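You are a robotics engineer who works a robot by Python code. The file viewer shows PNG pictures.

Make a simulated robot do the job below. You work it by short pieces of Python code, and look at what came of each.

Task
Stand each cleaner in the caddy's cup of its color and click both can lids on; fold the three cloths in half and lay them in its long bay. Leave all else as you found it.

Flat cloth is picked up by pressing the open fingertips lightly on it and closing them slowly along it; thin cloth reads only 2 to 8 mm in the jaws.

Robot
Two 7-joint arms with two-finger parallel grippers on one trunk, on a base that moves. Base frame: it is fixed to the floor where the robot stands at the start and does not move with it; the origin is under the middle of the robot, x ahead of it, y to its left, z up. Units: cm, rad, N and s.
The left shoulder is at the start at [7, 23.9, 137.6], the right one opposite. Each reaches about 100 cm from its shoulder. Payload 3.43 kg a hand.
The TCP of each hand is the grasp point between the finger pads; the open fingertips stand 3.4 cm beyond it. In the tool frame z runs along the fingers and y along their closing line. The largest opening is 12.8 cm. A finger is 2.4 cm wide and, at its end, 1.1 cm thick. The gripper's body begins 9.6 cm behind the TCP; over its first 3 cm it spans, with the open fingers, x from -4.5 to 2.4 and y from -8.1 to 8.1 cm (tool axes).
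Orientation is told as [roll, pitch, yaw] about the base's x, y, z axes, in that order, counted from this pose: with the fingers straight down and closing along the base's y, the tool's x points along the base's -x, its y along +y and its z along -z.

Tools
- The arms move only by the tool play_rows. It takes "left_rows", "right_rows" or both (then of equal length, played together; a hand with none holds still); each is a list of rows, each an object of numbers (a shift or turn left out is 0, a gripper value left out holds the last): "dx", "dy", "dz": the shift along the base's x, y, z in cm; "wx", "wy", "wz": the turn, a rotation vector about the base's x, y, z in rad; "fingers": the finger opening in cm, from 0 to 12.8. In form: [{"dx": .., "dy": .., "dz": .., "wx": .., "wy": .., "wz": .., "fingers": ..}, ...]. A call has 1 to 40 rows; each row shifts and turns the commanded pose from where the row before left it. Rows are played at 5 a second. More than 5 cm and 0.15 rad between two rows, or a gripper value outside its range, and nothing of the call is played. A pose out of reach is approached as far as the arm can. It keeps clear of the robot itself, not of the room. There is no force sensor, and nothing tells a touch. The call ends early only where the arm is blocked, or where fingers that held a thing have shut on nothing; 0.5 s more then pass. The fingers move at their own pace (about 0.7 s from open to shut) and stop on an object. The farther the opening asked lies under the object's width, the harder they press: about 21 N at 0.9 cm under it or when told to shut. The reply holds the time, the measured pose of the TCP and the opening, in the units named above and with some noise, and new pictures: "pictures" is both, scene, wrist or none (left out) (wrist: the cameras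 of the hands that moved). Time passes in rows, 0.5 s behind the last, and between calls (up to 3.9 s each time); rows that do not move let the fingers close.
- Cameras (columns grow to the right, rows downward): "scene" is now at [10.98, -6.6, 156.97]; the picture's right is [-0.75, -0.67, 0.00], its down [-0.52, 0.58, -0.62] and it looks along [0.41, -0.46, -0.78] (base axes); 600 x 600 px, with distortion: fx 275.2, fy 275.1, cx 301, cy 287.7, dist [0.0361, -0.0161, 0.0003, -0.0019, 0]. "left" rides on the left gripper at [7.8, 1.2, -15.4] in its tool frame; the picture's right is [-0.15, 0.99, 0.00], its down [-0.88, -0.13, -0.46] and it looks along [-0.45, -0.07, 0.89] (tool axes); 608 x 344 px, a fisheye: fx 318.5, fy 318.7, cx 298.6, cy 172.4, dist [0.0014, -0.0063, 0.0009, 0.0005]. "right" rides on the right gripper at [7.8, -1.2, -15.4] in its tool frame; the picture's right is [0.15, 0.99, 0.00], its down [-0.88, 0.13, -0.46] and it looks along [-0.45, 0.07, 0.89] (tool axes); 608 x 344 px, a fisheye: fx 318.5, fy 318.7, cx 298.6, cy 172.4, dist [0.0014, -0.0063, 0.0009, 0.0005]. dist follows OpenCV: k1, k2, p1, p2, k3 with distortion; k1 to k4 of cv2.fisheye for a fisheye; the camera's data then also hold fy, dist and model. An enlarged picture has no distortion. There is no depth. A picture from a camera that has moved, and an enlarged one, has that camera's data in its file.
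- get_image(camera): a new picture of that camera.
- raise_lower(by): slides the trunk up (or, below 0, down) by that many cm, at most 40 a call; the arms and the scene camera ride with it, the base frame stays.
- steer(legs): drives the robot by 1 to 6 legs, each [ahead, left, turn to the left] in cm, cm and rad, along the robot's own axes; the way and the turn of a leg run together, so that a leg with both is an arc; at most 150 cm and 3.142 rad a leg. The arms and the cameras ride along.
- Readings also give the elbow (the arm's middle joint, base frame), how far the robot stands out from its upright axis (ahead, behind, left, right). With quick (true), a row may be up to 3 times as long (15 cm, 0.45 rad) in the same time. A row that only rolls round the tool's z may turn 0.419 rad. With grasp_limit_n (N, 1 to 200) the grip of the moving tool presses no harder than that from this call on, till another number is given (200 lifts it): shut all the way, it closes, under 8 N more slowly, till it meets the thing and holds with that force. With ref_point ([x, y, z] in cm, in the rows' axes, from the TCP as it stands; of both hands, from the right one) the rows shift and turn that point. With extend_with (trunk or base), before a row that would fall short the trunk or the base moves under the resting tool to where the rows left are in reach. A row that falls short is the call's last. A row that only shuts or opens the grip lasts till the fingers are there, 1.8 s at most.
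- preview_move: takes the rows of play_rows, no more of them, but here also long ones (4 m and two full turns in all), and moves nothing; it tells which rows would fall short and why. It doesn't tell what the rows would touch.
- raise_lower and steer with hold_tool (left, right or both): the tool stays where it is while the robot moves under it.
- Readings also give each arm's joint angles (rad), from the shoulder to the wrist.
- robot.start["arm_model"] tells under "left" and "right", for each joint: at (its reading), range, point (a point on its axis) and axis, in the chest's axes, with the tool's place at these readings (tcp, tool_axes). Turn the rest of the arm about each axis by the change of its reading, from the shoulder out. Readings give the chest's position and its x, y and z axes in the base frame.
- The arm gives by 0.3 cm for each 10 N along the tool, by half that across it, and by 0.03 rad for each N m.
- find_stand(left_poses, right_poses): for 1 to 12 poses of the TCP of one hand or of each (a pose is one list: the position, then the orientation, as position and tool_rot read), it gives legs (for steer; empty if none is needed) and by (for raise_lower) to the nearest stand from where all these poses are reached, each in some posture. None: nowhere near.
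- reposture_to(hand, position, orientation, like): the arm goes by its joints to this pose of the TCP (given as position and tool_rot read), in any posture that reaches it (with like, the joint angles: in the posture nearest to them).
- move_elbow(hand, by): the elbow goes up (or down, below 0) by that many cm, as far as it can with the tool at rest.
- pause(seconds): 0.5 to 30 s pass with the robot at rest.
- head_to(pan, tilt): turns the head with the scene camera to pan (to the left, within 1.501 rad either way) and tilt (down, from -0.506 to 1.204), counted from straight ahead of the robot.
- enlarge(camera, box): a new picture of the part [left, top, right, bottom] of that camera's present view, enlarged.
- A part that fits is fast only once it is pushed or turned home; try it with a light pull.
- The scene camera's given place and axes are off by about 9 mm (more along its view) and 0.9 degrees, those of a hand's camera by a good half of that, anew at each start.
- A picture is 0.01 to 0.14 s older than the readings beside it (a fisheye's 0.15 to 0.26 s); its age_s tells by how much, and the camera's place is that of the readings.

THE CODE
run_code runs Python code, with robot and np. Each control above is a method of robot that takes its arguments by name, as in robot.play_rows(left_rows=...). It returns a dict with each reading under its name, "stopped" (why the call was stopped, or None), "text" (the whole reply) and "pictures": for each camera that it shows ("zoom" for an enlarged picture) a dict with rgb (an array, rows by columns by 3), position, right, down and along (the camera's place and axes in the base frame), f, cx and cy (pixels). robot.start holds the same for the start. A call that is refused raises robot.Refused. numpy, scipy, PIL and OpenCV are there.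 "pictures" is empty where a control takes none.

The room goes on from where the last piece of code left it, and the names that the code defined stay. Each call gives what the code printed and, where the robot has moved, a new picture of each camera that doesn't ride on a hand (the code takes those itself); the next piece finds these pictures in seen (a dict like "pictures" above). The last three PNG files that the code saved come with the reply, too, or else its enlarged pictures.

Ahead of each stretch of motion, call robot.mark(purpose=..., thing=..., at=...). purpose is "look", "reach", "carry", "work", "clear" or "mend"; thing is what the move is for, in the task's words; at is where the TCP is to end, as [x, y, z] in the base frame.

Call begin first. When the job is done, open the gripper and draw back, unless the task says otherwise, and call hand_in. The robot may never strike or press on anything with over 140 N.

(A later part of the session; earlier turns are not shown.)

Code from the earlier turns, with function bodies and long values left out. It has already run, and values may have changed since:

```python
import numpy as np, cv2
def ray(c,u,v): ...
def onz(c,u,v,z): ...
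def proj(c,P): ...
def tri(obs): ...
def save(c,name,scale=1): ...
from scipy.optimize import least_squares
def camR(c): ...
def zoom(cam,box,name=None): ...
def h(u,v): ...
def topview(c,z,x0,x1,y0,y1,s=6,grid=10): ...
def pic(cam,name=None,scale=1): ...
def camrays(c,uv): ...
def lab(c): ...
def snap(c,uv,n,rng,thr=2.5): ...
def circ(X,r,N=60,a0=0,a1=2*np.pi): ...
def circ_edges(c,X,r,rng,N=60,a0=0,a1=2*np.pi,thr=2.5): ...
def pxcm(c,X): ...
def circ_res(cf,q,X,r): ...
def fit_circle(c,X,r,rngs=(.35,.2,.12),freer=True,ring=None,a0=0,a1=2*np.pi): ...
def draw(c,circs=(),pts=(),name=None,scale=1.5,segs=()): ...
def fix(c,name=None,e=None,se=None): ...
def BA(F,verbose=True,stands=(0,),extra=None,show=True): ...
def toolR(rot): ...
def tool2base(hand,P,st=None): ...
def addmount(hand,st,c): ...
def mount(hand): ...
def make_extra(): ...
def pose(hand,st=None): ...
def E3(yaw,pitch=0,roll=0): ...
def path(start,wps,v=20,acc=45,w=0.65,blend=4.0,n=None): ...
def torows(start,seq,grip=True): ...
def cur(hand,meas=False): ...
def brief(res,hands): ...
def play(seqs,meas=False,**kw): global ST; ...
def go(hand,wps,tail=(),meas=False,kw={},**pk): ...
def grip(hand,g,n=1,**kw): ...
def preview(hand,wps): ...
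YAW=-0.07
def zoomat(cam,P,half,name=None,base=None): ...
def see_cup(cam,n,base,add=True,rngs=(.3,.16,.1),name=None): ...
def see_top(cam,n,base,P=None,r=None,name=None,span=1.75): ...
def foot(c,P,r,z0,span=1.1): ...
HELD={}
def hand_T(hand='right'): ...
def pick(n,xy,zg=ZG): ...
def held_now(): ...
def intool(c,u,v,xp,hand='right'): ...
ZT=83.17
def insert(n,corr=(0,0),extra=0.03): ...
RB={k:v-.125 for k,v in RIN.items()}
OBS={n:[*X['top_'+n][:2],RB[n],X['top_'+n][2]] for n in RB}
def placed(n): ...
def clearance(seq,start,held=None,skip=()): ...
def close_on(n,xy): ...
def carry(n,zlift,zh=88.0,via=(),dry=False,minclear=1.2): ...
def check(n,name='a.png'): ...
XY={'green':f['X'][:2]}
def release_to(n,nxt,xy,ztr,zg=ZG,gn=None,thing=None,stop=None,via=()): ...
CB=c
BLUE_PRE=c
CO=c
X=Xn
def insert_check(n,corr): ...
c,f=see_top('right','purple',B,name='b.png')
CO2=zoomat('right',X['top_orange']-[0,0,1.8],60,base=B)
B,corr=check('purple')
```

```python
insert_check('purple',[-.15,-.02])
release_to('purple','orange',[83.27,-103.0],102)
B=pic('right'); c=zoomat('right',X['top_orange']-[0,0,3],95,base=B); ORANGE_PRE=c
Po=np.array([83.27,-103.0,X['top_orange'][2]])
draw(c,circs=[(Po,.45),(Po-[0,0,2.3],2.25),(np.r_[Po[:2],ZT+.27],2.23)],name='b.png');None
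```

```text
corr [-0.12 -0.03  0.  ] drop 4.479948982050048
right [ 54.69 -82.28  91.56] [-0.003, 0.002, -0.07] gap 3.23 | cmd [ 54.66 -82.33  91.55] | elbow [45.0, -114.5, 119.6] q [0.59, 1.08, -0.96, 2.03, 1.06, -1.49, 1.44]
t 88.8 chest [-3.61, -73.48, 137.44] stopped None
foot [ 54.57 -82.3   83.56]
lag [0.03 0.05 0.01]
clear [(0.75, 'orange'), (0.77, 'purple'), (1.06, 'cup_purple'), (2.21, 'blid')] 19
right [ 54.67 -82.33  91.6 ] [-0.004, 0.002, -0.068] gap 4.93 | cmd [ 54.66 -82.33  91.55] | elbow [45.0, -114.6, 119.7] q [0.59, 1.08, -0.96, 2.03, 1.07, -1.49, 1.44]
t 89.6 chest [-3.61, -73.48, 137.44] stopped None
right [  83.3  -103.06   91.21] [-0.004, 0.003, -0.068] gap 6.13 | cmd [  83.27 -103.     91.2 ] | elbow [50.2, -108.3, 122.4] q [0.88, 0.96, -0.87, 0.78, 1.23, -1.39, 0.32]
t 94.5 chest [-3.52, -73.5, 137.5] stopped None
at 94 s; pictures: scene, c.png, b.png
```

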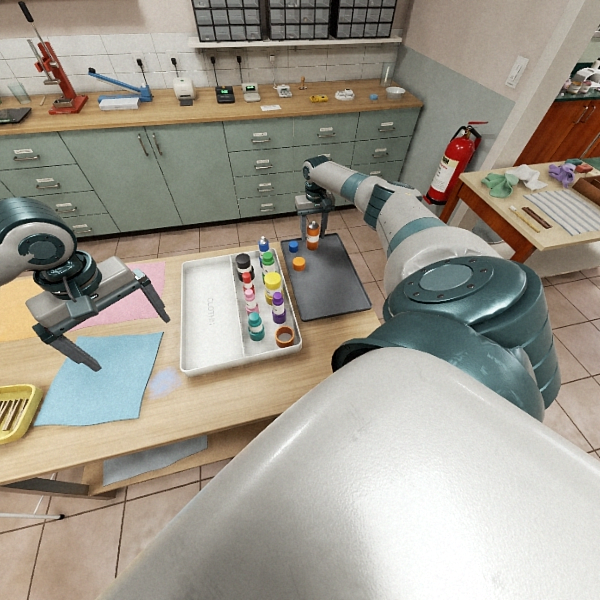

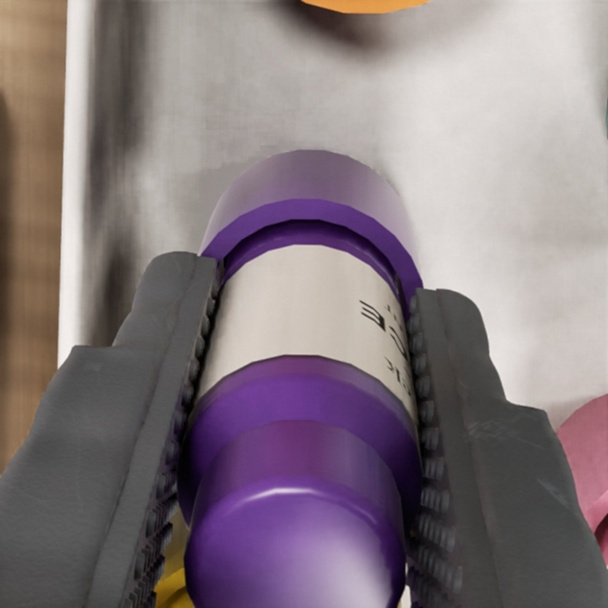

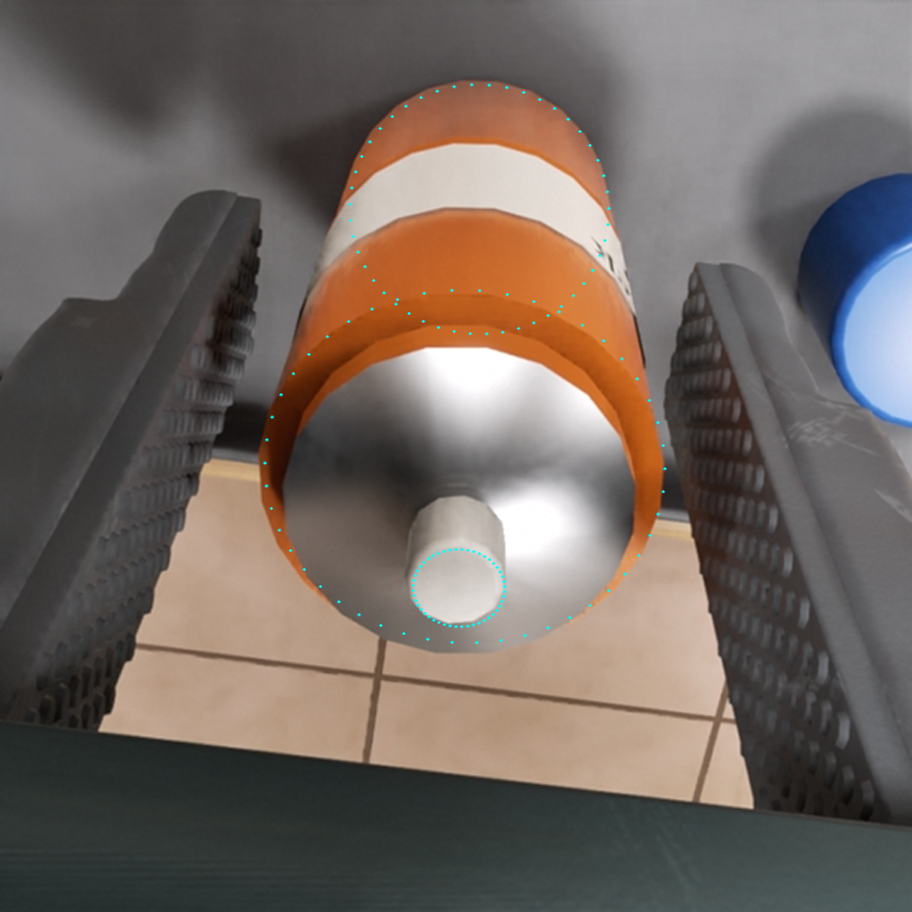

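```python
c,f=see_top('right','blid',B,r=1.72,name='b.png'); XY['blid']=f['X'][:2]
close_on('orange',[83.25,-103.02])
carry('orange',90.3,via=[(50,-91,90.3)])
B,corr=check('orange'); print(corr)
```

```text
top blid [ 83.65 -95.65  86.12] d [-0.13 -0.17  0.  ] r 1.73 inl 0.87 n 60
right [  83.27 -103.03   91.23] [-0.003, -0.003, -0.068] gap 4.45 | cmd [  83.27 -103.     91.2 ] | elbow [50.1, -108.5, 122.4] q [0.88, 0.97, -0.87, 0.8, 1.23, -1.38, 0.33]
t 95.0 chest [-3.53, -73.5, 137.5] stopped None
foot in hand [-0.04  0.03 -8.06]
clear [(2.82, 'blid'), (3.03, 'purple'), (3.26, 'teal'), (3.65, 'cup_purple')] 17
right [ 46.68 -81.99  96.08] [0.002, -0.002, -0.068] gap 4.44 | cmd [ 46.69 -81.97  96.03] | elbow [44.4, -115.9, 120.6] q [0.56, 1.12, -0.95, 2.32, 1.06, -1.59, 1.67]
t 99.6 chest [-3.63, -73.48, 137.57] stopped None
foot [ 46.65 -81.96  88.02] [0.001, -0.005, 1.0] cup [ 46.65 -81.95  87.15]
cup seen [ 0.05 -0.05  0.  ] 1.0 foot seen [ 0.09  0.01 -0.  ] 1.0
[-0.05 -0.05]
at 100 s; pictures: scene, b.png, a.png
```

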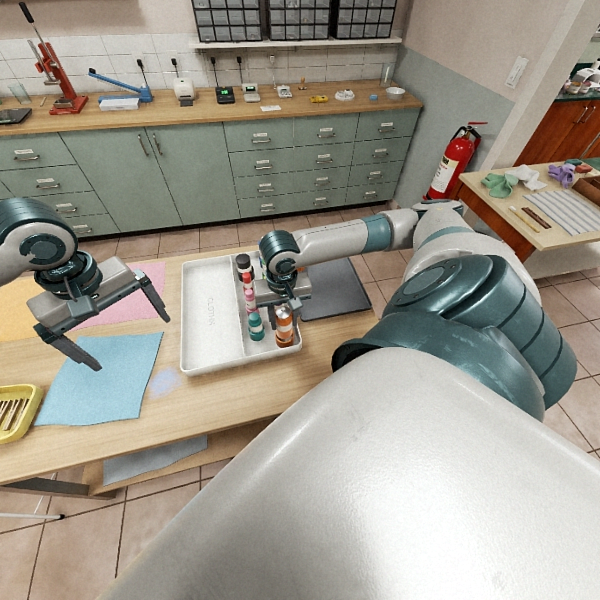

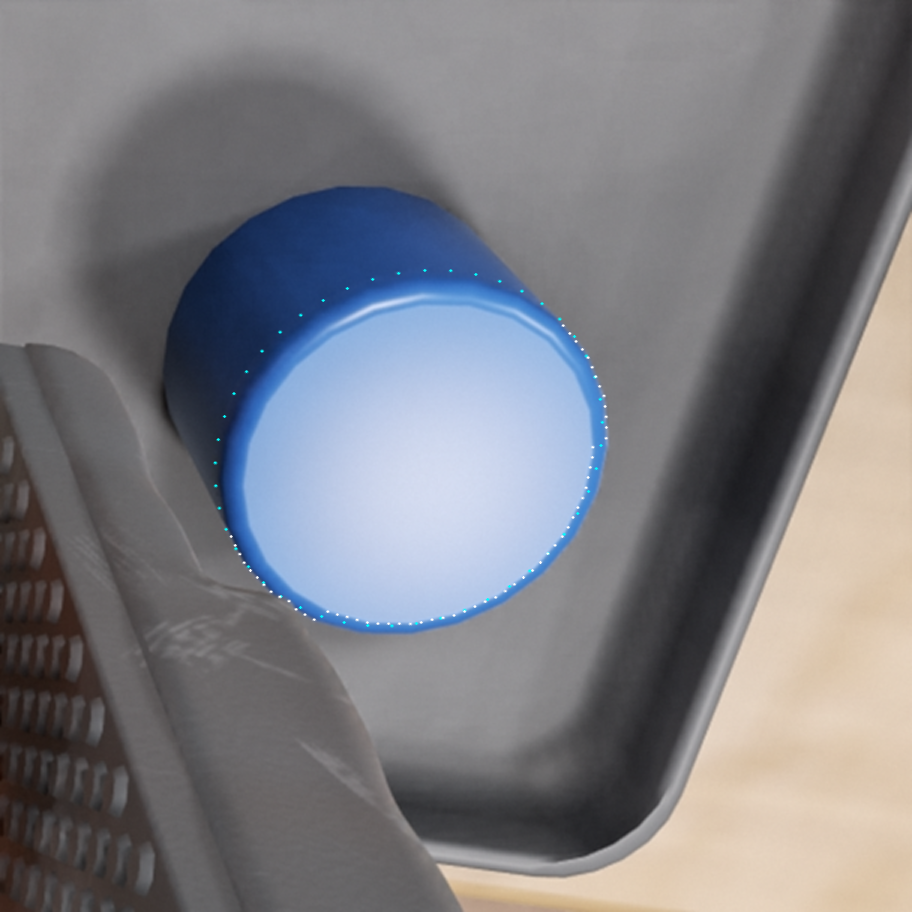

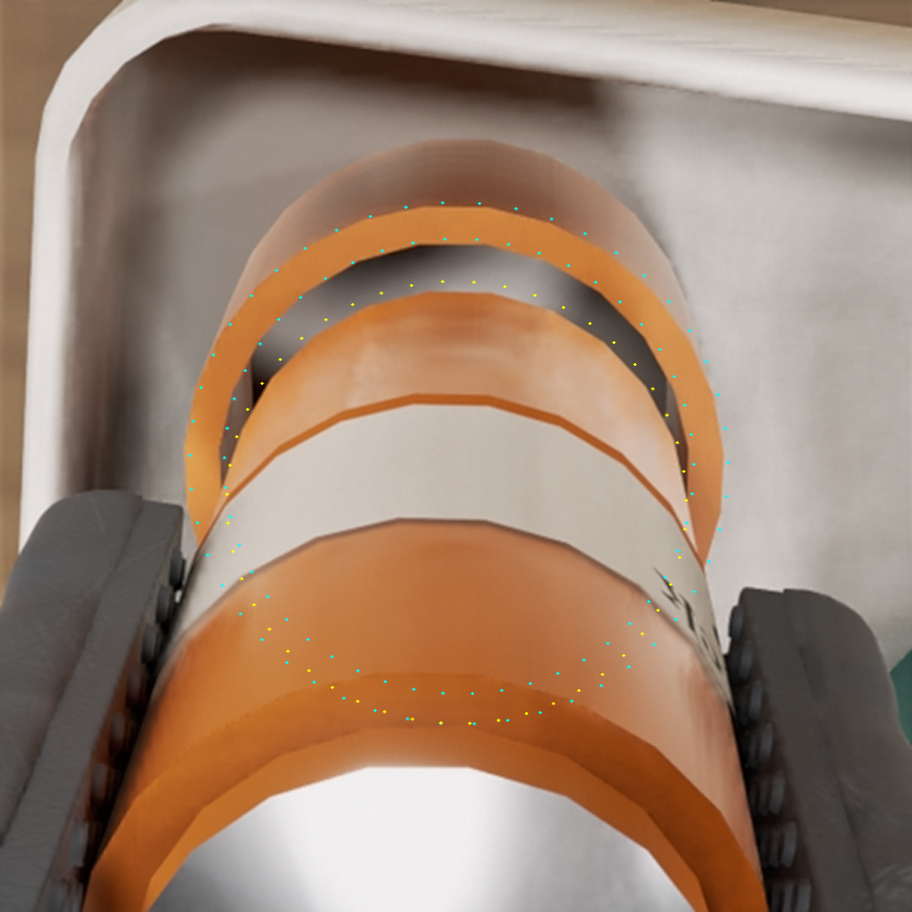

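```python
insert_check('orange',corr)
def multi_circle(cs,P,r,arcs,rngs=(.2,.12,.08),free=(1,1,1,1)):
    x=np.r_[P,r].astype(float); fr=np.array(free,bool)
    for rg in rngs:
        Us=[]
        for c,arc in zip(cs,arcs):
            d=fix(c)['position']-x[:3]; a=np.arctan2(d[1],d[0])
            Us.append(circ_edges(c,x[:3],x[3],max(rg*pxcm(c,x[:3]),1.5),a0=a+arc[0],a1=a+arc[1]))
        Q=[camrays(c,u) for c,u in zip(cs,Us)]; cfs=[fix(c) for c in cs]
        def f(y):
            z=x.copy(); z[fr]=y; return np.concatenate([circ_res(cf,q,z[:3],z[3]) for cf,q in zip(cfs,Q)])
        s=least_squares(f,x[fr],loss='cauchy',f_scale=.03); x[fr]=s.x
    return x,round(float(np.mean(abs(s.fun)<.05)),2),Us
cs=[ORANGE_PRE,CO2,CO]
x1,i1,U1=multi_circle(cs,[83.25,-103.02,93.7],1.95,[(-3.1,3.1),(-1.2,3.1),(-1.4,1.4)]); print('neck top',x1,i1)
x2,i2,U2=multi_circle(cs,[*x1[:2],93.15],x1[3],[(-.9,.9)]*3,free=(0,0,1,0)); print('neck foot',x2,i2)
x3,i3,U3=multi_circle(cs,[*x1[:2],93.0],2.25,[(-1.5,1.5),(-1,1.5),(-1.3,1.3)],free=(0,0,1,1)); print('shoulder',x3,i3)
save(np.hstack([draw(c,circs=[(x1[:3],x1[3]),(x2[:3],x2[3],(0,255,0)),(x3[:3],x3[3],(0,0,255))],scale=1) for c in cs]),'a.png')
cs=[BLUE_PRE,CB]
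y1,i1,U1=multi_circle(cs,[64.72,-101.63,94.8],1.45,[(-2.3,2.3),(-1.5,1.5)]); print('neck top',y1,i1)
y2,i2,U2=multi_circle(cs,[*y1[:2],94.25],y1[3],[(-.9,.9)]*2,free=(0,0,1,0)); print('neck foot',y2,i2)
y3,i3,U3=multi_circle(cs,[*y1[:2],94.05],1.75,[(-1.5,1.5),(-1.3,1.3)],free=(0,0,1,1)); print('shoulder',y3,i3)
save(np.hstack([draw(c,circs=[(y1[:3],y1[3]),(y2[:3],y2[3],(0,255,0)),(y3[:3],y3[3],(0,0,255))],scale=1) for c in cs]),'b.png')
```

```text
corr [-0.01 -0.05  0.  ] drop 4.4701225845580845
right [ 46.76 -82.02  91.62] [-0.005, 0.002, -0.07] gap 4.44 | cmd [ 46.67 -82.04  91.61] | elbow [43.5, -115.5, 118.7] q [0.5, 1.08, -0.99, 2.24, 0.97, -1.53, 1.64]
t 101.1 chest [-3.62, -73.48, 137.57] stopped None
foot [ 46.7  -82.05  83.56]
lag [0.09 0.02 0.01]
neck top [  83.29 -103.02   93.69    1.89] 0.96
neck foot [  83.29 -103.02   93.1     1.89] 0.99
shoulder [  83.29 -103.02   93.13    2.28] 0.96
neck top [  64.66 -101.66   94.89    1.38] 1.0
neck foot [  64.66 -101.66   94.3     1.38] 1.0
shoulder [  64.66 -101.66   94.32    1.75] 0.97
at 101 s; pictures: scene, c.png, a.png, b.png
```

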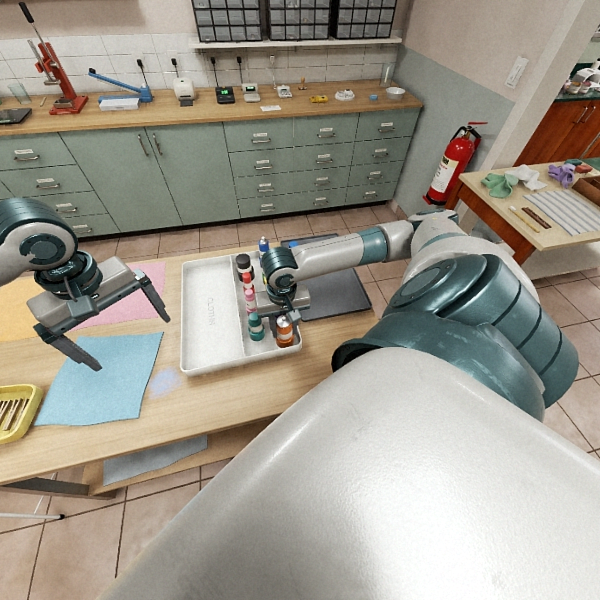

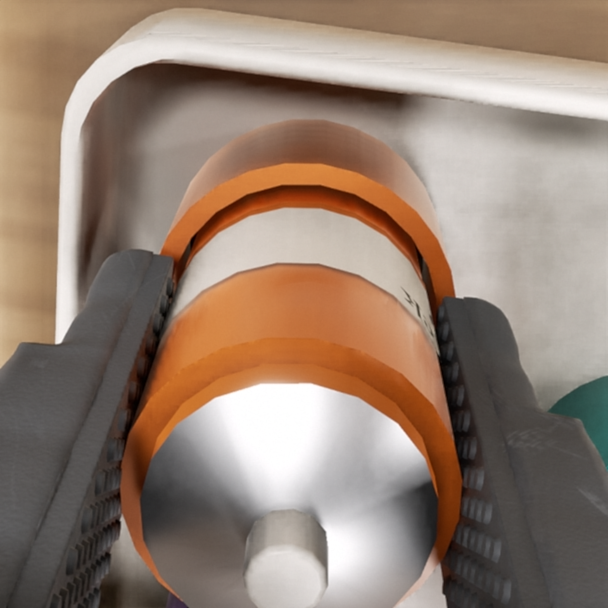

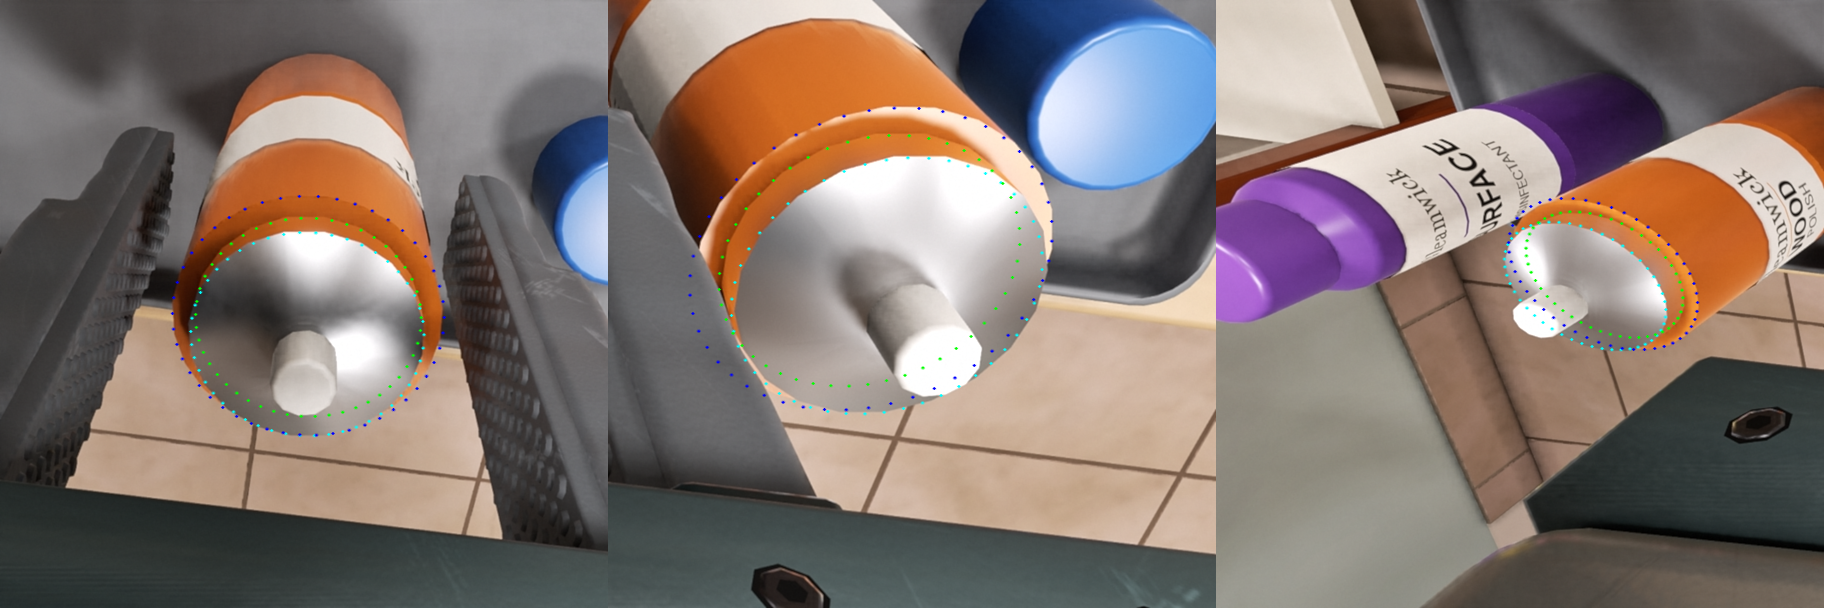

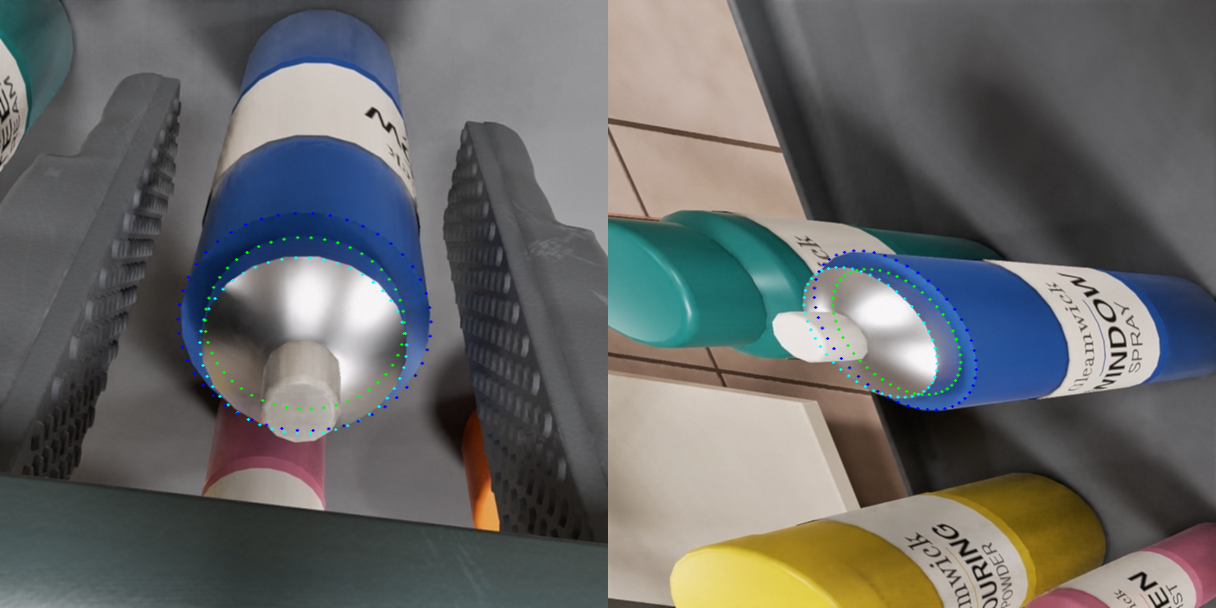

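```python
placed('orange')
p=cur('right')[0]
robot.mark(purpose='clear',thing='orange cleaner',at=[float(p[0]),float(p[1]),101.5])
grip('right',2*RB['orange']+1.6)
c=zoomat('right',[*X['cup_orange'][:2],94.04],65)
NO,i1,U=multi_circle([c],[*X['cup_orange'][:2],94.04],1.89,[(-3.1,3.1)],free=(1,1,0,0)); print('orange neck',NO,i1)
draw(c,circs=[(NO[:3],NO[3])],name='a.png')
ZL=87.1; xy=[74.55,-94.82]
s=path(cur('right'),[dict(p=[p[0],p[1],101.5],b=2.5,v=16,R=E3(YAW)),dict(p=[56,-91,101.5],b=5),dict(p=[*xy,96],b=5,g=6.2),dict(p=[*xy,ZL+1.5],v=14,b=.5),dict(p=[*xy,ZL],v=7)])
cl=clearance(s,cur('right')); print(cl); assert cl[0][0]>.6
robot.mark(purpose='reach',thing='orange can lid',at=[*xy,ZL])
play({'right':s})
B=pic('right','r.png',2); c,f=see_top('right','olid',B,r=2.23,name='b.png')
```

```text
right [ 46.7  -81.99  91.61] [-0.005, 0.002, -0.07] gap 6.15 | cmd [ 46.67 -82.04  91.61] | elbow [43.5, -115.5, 118.7] q [0.5, 1.08, -0.99, 2.24, 0.97, -1.53, 1.64]
t 101.6 chest [-3.64, -73.47, 137.57] stopped None
orange neck [ 46.8  -82.06  94.04   1.89] 1.0
[(0.63, 'orange'), (0.85, 'olid'), (1.1, 'cup_orange'), (2.01, 'blue')]
right [ 74.64 -94.87  87.03] [-0.005, 0.003, -0.07] gap 6.15 | cmd [ 74.55 -94.82  87.1 ] | elbow [46.7, -112.3, 120.0] q [0.67, 1.03, -0.87, 1.26, 1.2, -1.34, 0.73]
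t 105.5 chest [-3.56, -73.5, 137.57] stopped None
top olid [ 74.54 -94.87  86.04] d [-0.02 -0.03  0.  ] r 2.20 inl 1.00 n 60
at 105 s; pictures: scene, a.png, r.png, b.png
```

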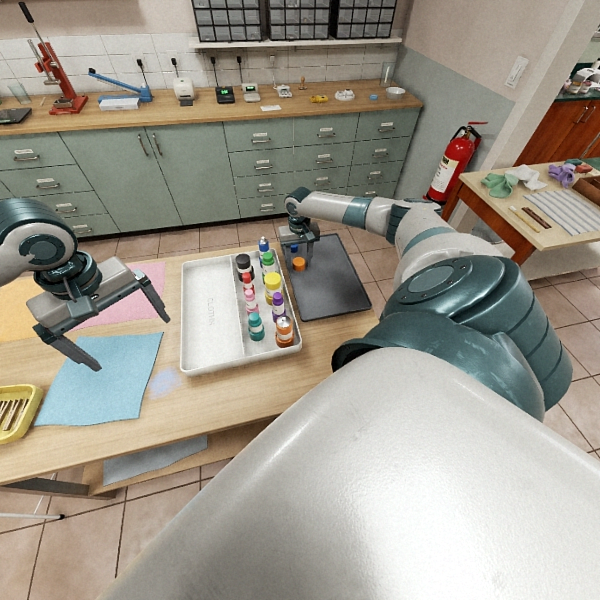

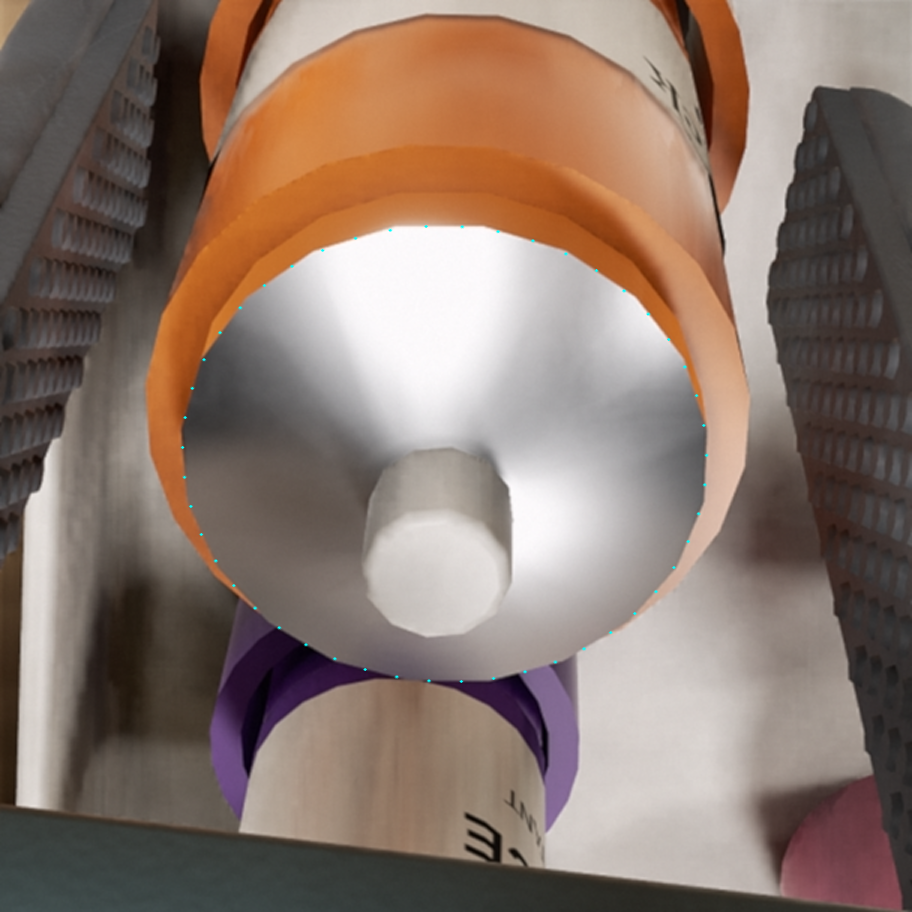

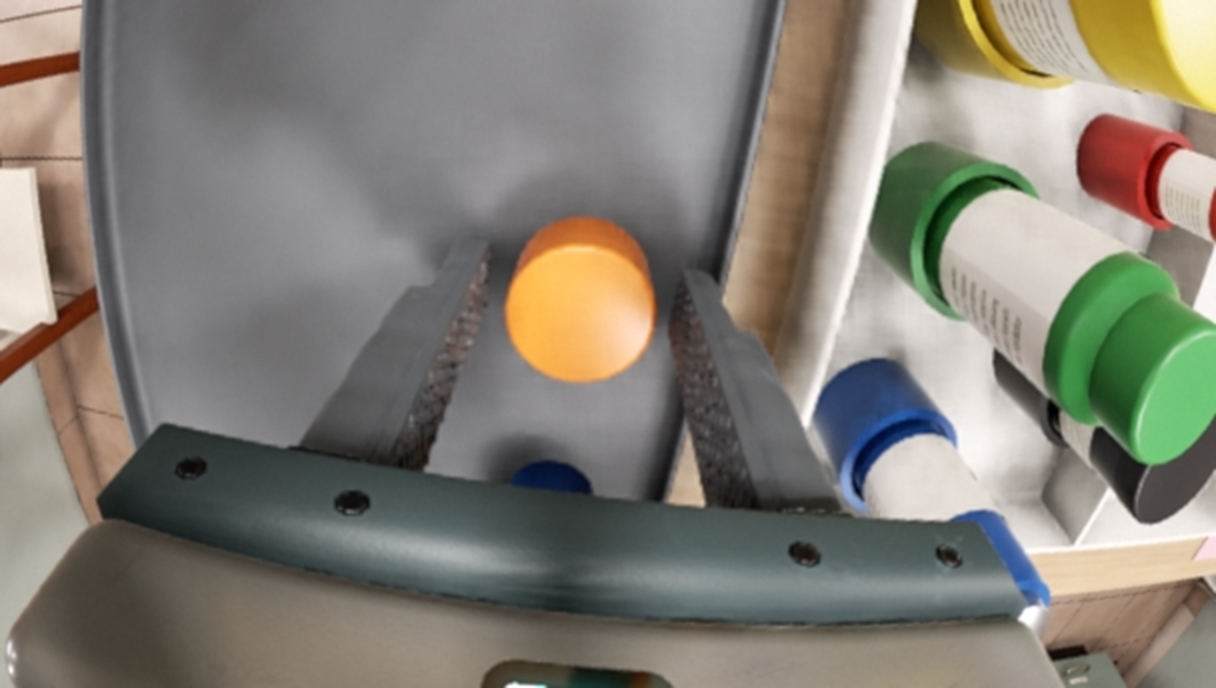

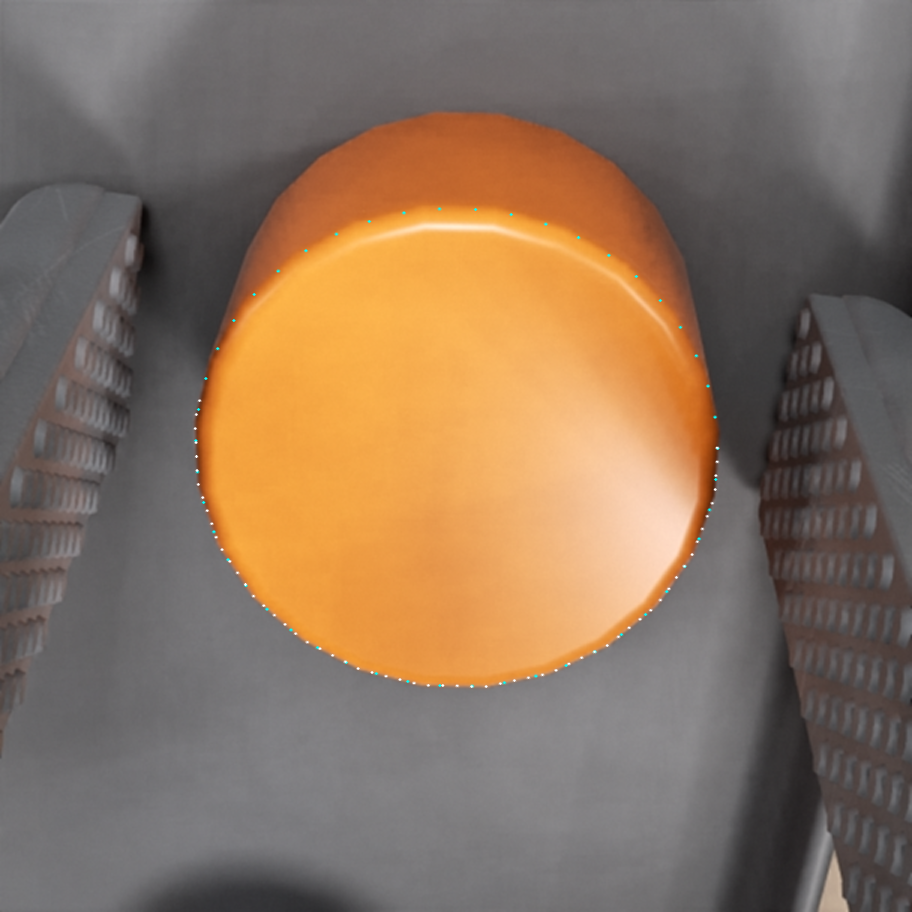

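```python
RB['olid']=2.24; RB['blid']=1.73
def lid_carry(n,can,N,via,zh):
    p=cur('right')[0]; dz=-HELD['foot'][2]; off=-(E3(YAW).apply(HELD['foot']))[:2]; T=N[:2]+off; zl=N[2]+4.2
    wps=[dict(p=[p[0],p[1],ZT+dz+6],b=3,v=16)]+[dict(p=[x,y,z+dz],b=5) for x,y,z in via]+[dict(p=[*T,zl+dz],b=1.8),dict(p=[*T,zh+dz],v=8)]
    s=path(cur('right'),wps); cl=clearance(s,cur('right'),held=(RB[n],-dz),skip=(n,can)); print('clear',cl,len(s)); assert cl[0][0]>1.2
    for q in s:
        if np.hypot(*(q[0][:2]-T))<5.5: print('   ',q[0]-[*T,dz])
    robot.mark(purpose='carry',thing=can+' can lid',at=[float(T[0]),float(T[1]),float(N[2]-.58+dz)])
    play({'right':s})
def lid_check(n,N,name='a.png'):
    B=pic('right'); Fo,ax=held_now(); print('lid foot',Fo,ax.round(3).tolist(),'neck',N)
    c=zoomat('right',[*N[:2],N[2]+.6],max(60,pxcm(B,N[:3])*(RB[n]+1.3)),base=B)
    draw(c,circs=[(N[:3],N[3]),(N[:3]-[0,0,.58],N[3]+.38,(0,0,255)),(Fo,RB[n],(255,255,0)),(Fo+ax*2.88,RB[n]-.03,(255,255,0))],name=name)
    return c
close_on('olid',[74.55,-94.87])
lid_carry('olid','orange',NO,[(66,-94,95),(52,-89,98.3)],95.0)
c=lid_check('olid',NO)
cl_=zoomat('left',[*NO[:2],95],40,name='b.png')
```

```text
right [ 74.59 -94.86  87.05] [-0.005, 0.003, -0.07] gap 4.03 | cmd [ 74.55 -94.82  87.1 ] | elbow [46.7, -112.3, 120.0] q [0.67, 1.03, -0.87, 1.26, 1.2, -1.34, 0.73]
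t 106.0 chest [-3.56, -73.5, 137.57] stopped None
foot in hand [-0.03  0.01 -3.88]
clear [(2.01, 'blue'), (2.2, 'green'), (3.26, 'purple'), (3.84, 'teal')] 15
    [ 2.34 -3.14 98.27]
    [ 0.6  -0.8  98.13]
    [ 0.08 -0.11 97.3 ]
    [ 0.    0.   95.95]
    [ 0.  0. 95.]
right [ 46.88 -82.05  98.87] [-0.005, 0.003, -0.07] gap 4.27 | cmd [ 46.82 -82.06  98.88] | elbow [44.9, -115.8, 121.4] q [0.6, 1.12, -0.91, 2.35, 1.13, -1.66, 1.68]
t 109.5 chest [-3.62, -73.47, 137.45] stopped None
lid foot [ 46.84 -82.06  94.99] [-0.0, -0.0, 1.0] neck [ 46.8  -82.06  94.04   1.89]
at 109 s; pictures: scene, a.png, b.png
```

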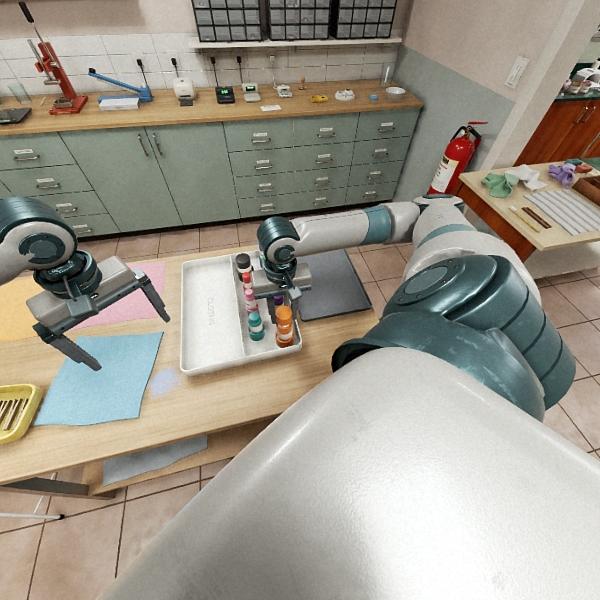

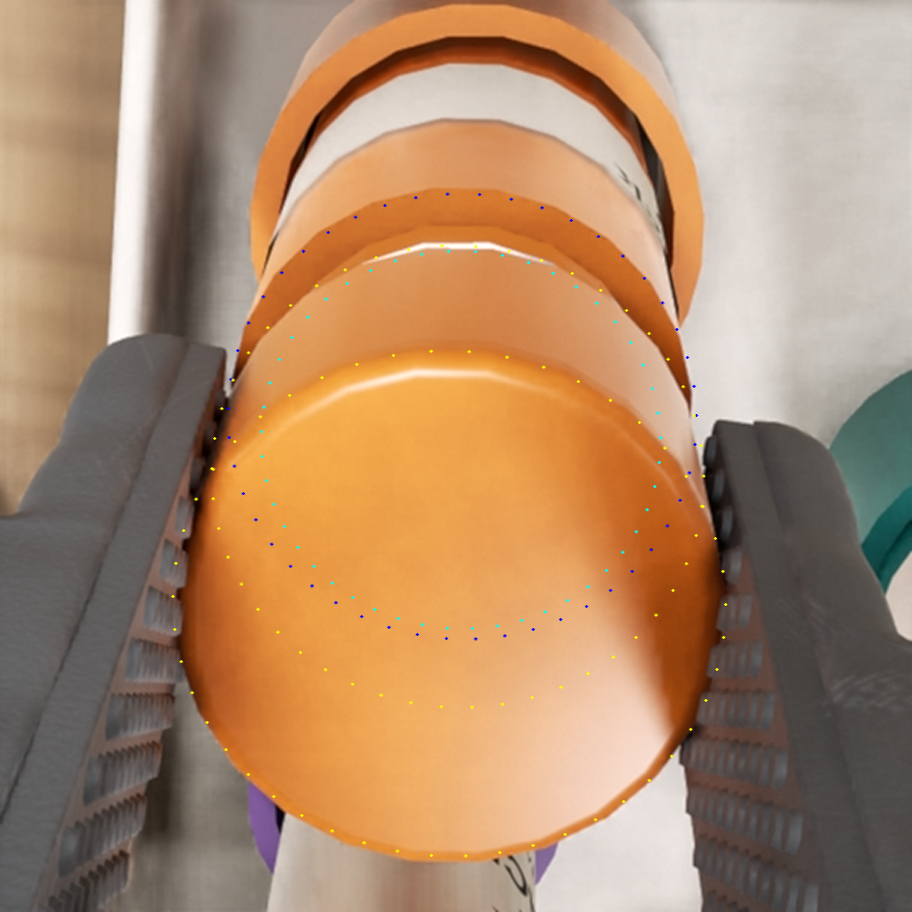

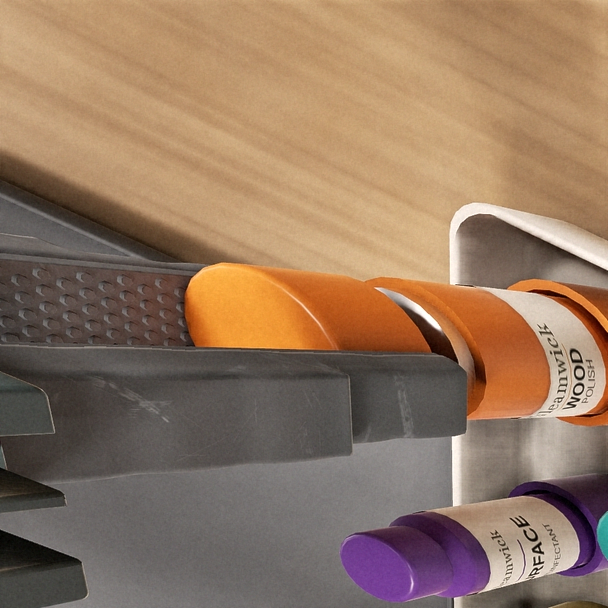

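```python
def lid_press(n,can,N,d,extra):
    Fo,ax=held_now(); p,_=pose('right'); d=np.r_[d,0]; drop=Fo[2]-(N[2]-.58)
    robot.mark(purpose='work',thing=can+' can lid',at=[float(p[0]+d[0]),float(p[1]+d[1]),float(p[2]-drop)])
    go('right',[dict(p=p+d+[0,0,-.5],R=E3(YAW),v=2.5,b=.1),dict(p=p+d+[0,0,-drop-extra],v=2.2)],meas=True)
    print('foot',held_now()[0],'lag',pose('right')[0]-cur('right')[0])
lid_press('olid','orange',NO,[-.12,-.03],.6)
c=lid_check('olid',NO)
cs_=zoomat('scene',[*NO[:2],93],18,name='b.png')
```

```text
right [ 46.77 -82.06  97.3 ] [0.002, -0.007, -0.07] gap 4.37 | cmd [ 46.76 -82.08  96.74] | elbow [44.5, -115.9, 120.8] q [0.56, 1.12, -0.92, 2.33, 1.08, -1.62, 1.67]
t 110.7 chest [-3.76, -73.48, 137.48] stopped None
foot [ 46.77 -82.05  93.42] lag [0.01 0.02 0.56]
lid foot [ 46.77 -82.05  93.42] [-0.01, -0.006, 1.0] neck [ 46.8  -82.06  94.04   1.89]
at 111 s; pictures: scene, a.png, b.png
```

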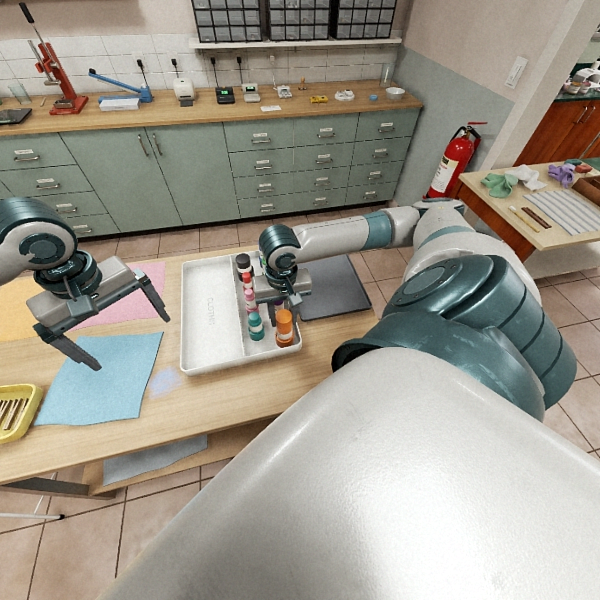

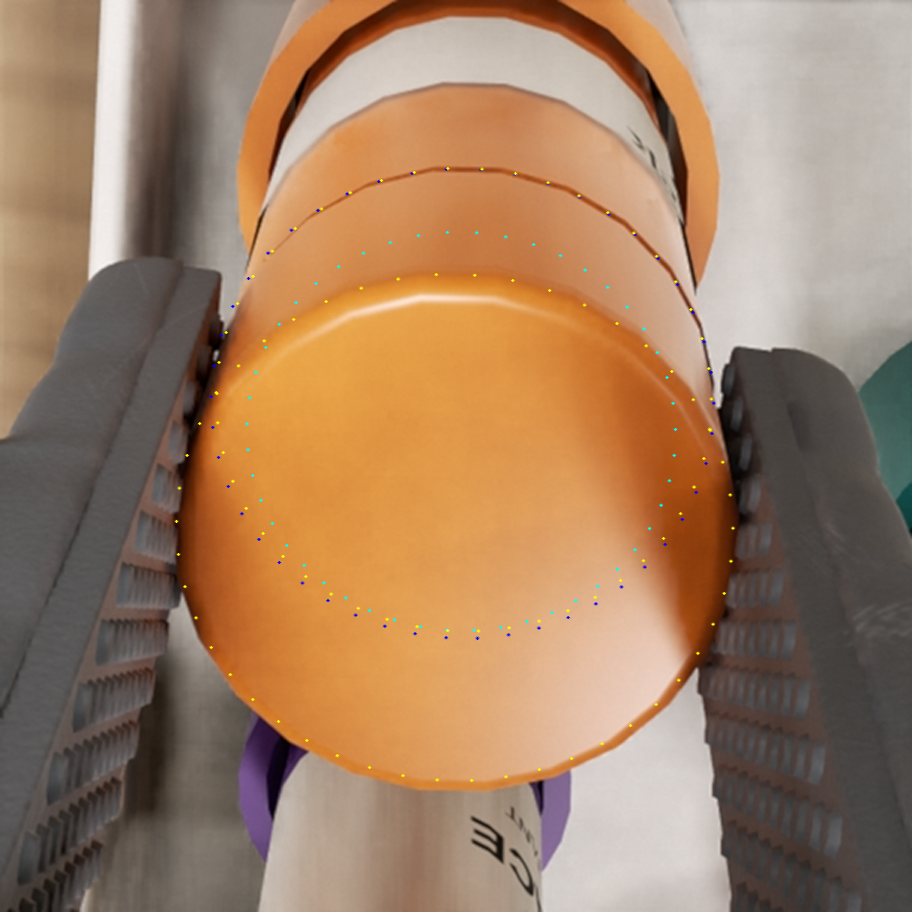

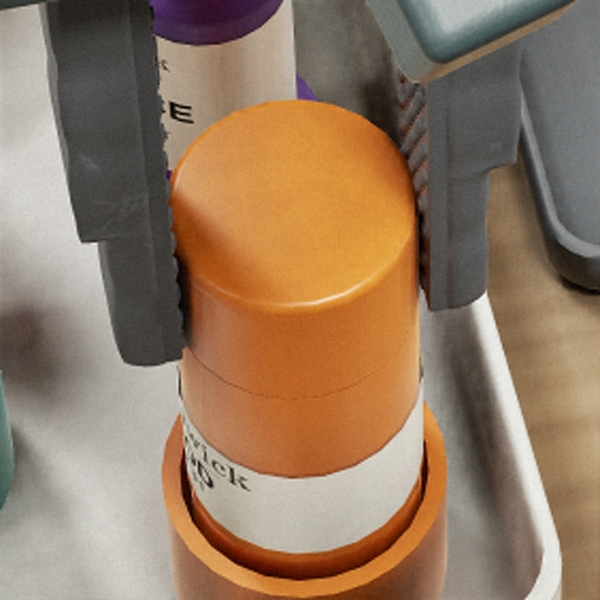

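```python
ZSEAT=pose('right')[0][2]+.08
p=cur('right')[0]
robot.mark(purpose='work',thing='orange can lid',at=[float(p[0]),float(p[1]),float(ZSEAT+.8)])
go('right',[dict(p=[p[0],p[1],ZSEAT+.8],v=3)])
cs2=zoomat('scene',[*NO[:2],93],18)
save(np.hstack([cs_['rgb'],cs2['rgb']]),'b.png')
```

```text
right [ 46.8  -82.11  98.13] [0.002, -0.005, -0.07] gap 4.37 | cmd [ 46.76 -82.08  98.18] | elbow [44.6, -116.0, 121.11] q [0.58, 1.12, -0.91, 2.35, 1.1, -1.64, 1.68]
t 111.7 chest [-3.63, -73.48, 137.45] stopped None
at 112 s; pictures: scene, b.png
```

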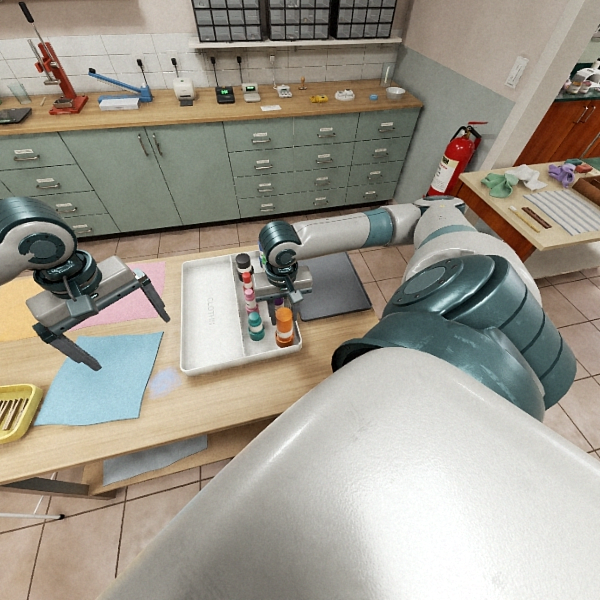

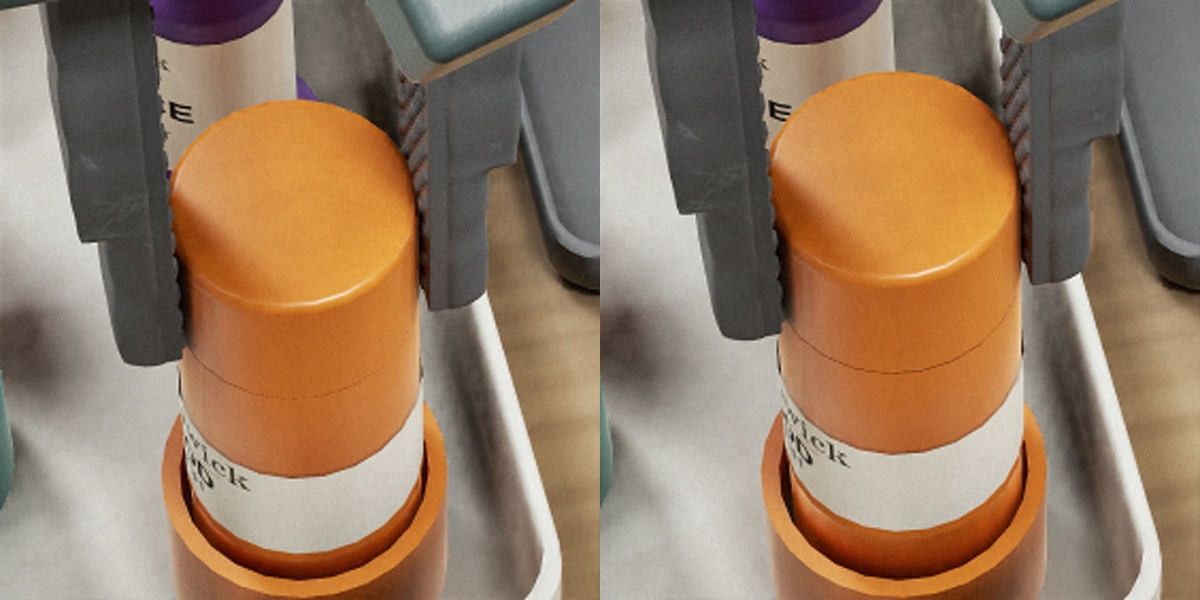

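```python
go('right',[dict(p=[p[0],p[1],ZSEAT],v=3)])
del OBS['olid']; OBS['orange'][3]=96.5
robot.mark(purpose='clear',thing='orange can lid',at=[float(p[0]),float(p[1]),102.0])
grip('right',6.2)
xy=[83.74,-95.56]
s=path(cur('right'),[dict(p=[p[0],p[1],102.3],b=2.2,v=16,R=E3(YAW)),dict(p=[57,-91,102.3],b=5),dict(p=[xy[0],xy[1]-.8,97],b=5,g=5.1),dict(p=[*xy,ZL+2],v=14,b=.5),dict(p=[*xy,ZL],v=7)])
cl=clearance(s,cur('right')); print(cl); assert cl[0][0]>.6
robot.mark(purpose='reach',thing='blue can lid',at=[*xy,ZL])
play({'right':s})
B=pic('right','r.png',2); c,f=see_top('right','blid',B,r=1.7,name='b.png')
```

```text
right [ 46.76 -82.13  97.33] [0.002, -0.005, -0.07] gap 4.37 | cmd [ 46.76 -82.08  97.38] | elbow [44.4, -116.0, 120.8] q [0.56, 1.12, -0.92, 2.34, 1.08, -1.62, 1.67]
t 112.7 chest [-3.62, -73.48, 137.45] stopped None
right [ 46.78 -82.09  97.41] [0.003, -0.003, -0.07] gap 6.17 | cmd [ 46.76 -82.08  97.38] | elbow [44.5, -116.0, 120.8] q [0.56, 1.12, -0.92, 2.34, 1.09, -1.62, 1.67]
t 113.4 chest [-3.64, -73.48, 137.45] stopped None
[(0.68, 'orange'), (0.77, 'blid'), (2.65, 'teal'), (3.31, 'blue')]
right [ 83.8  -95.54  87.07] [0.0, -0.002, -0.068] gap 5.26 | cmd [ 83.74 -95.56  87.1 ] | elbow [51.3, -102.6, 119.7] q [0.89, 0.81, -0.83, 0.7, 1.13, -1.35, 0.37]
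t 118.0 chest [-3.51, -73.46, 137.57] stopped None
top blid [ 83.76 -95.45  86.12] d [-0.02  0.02  0.  ] r 1.72 inl 1.00 n 60
at 118 s; pictures: scene, r.png, b.png
```

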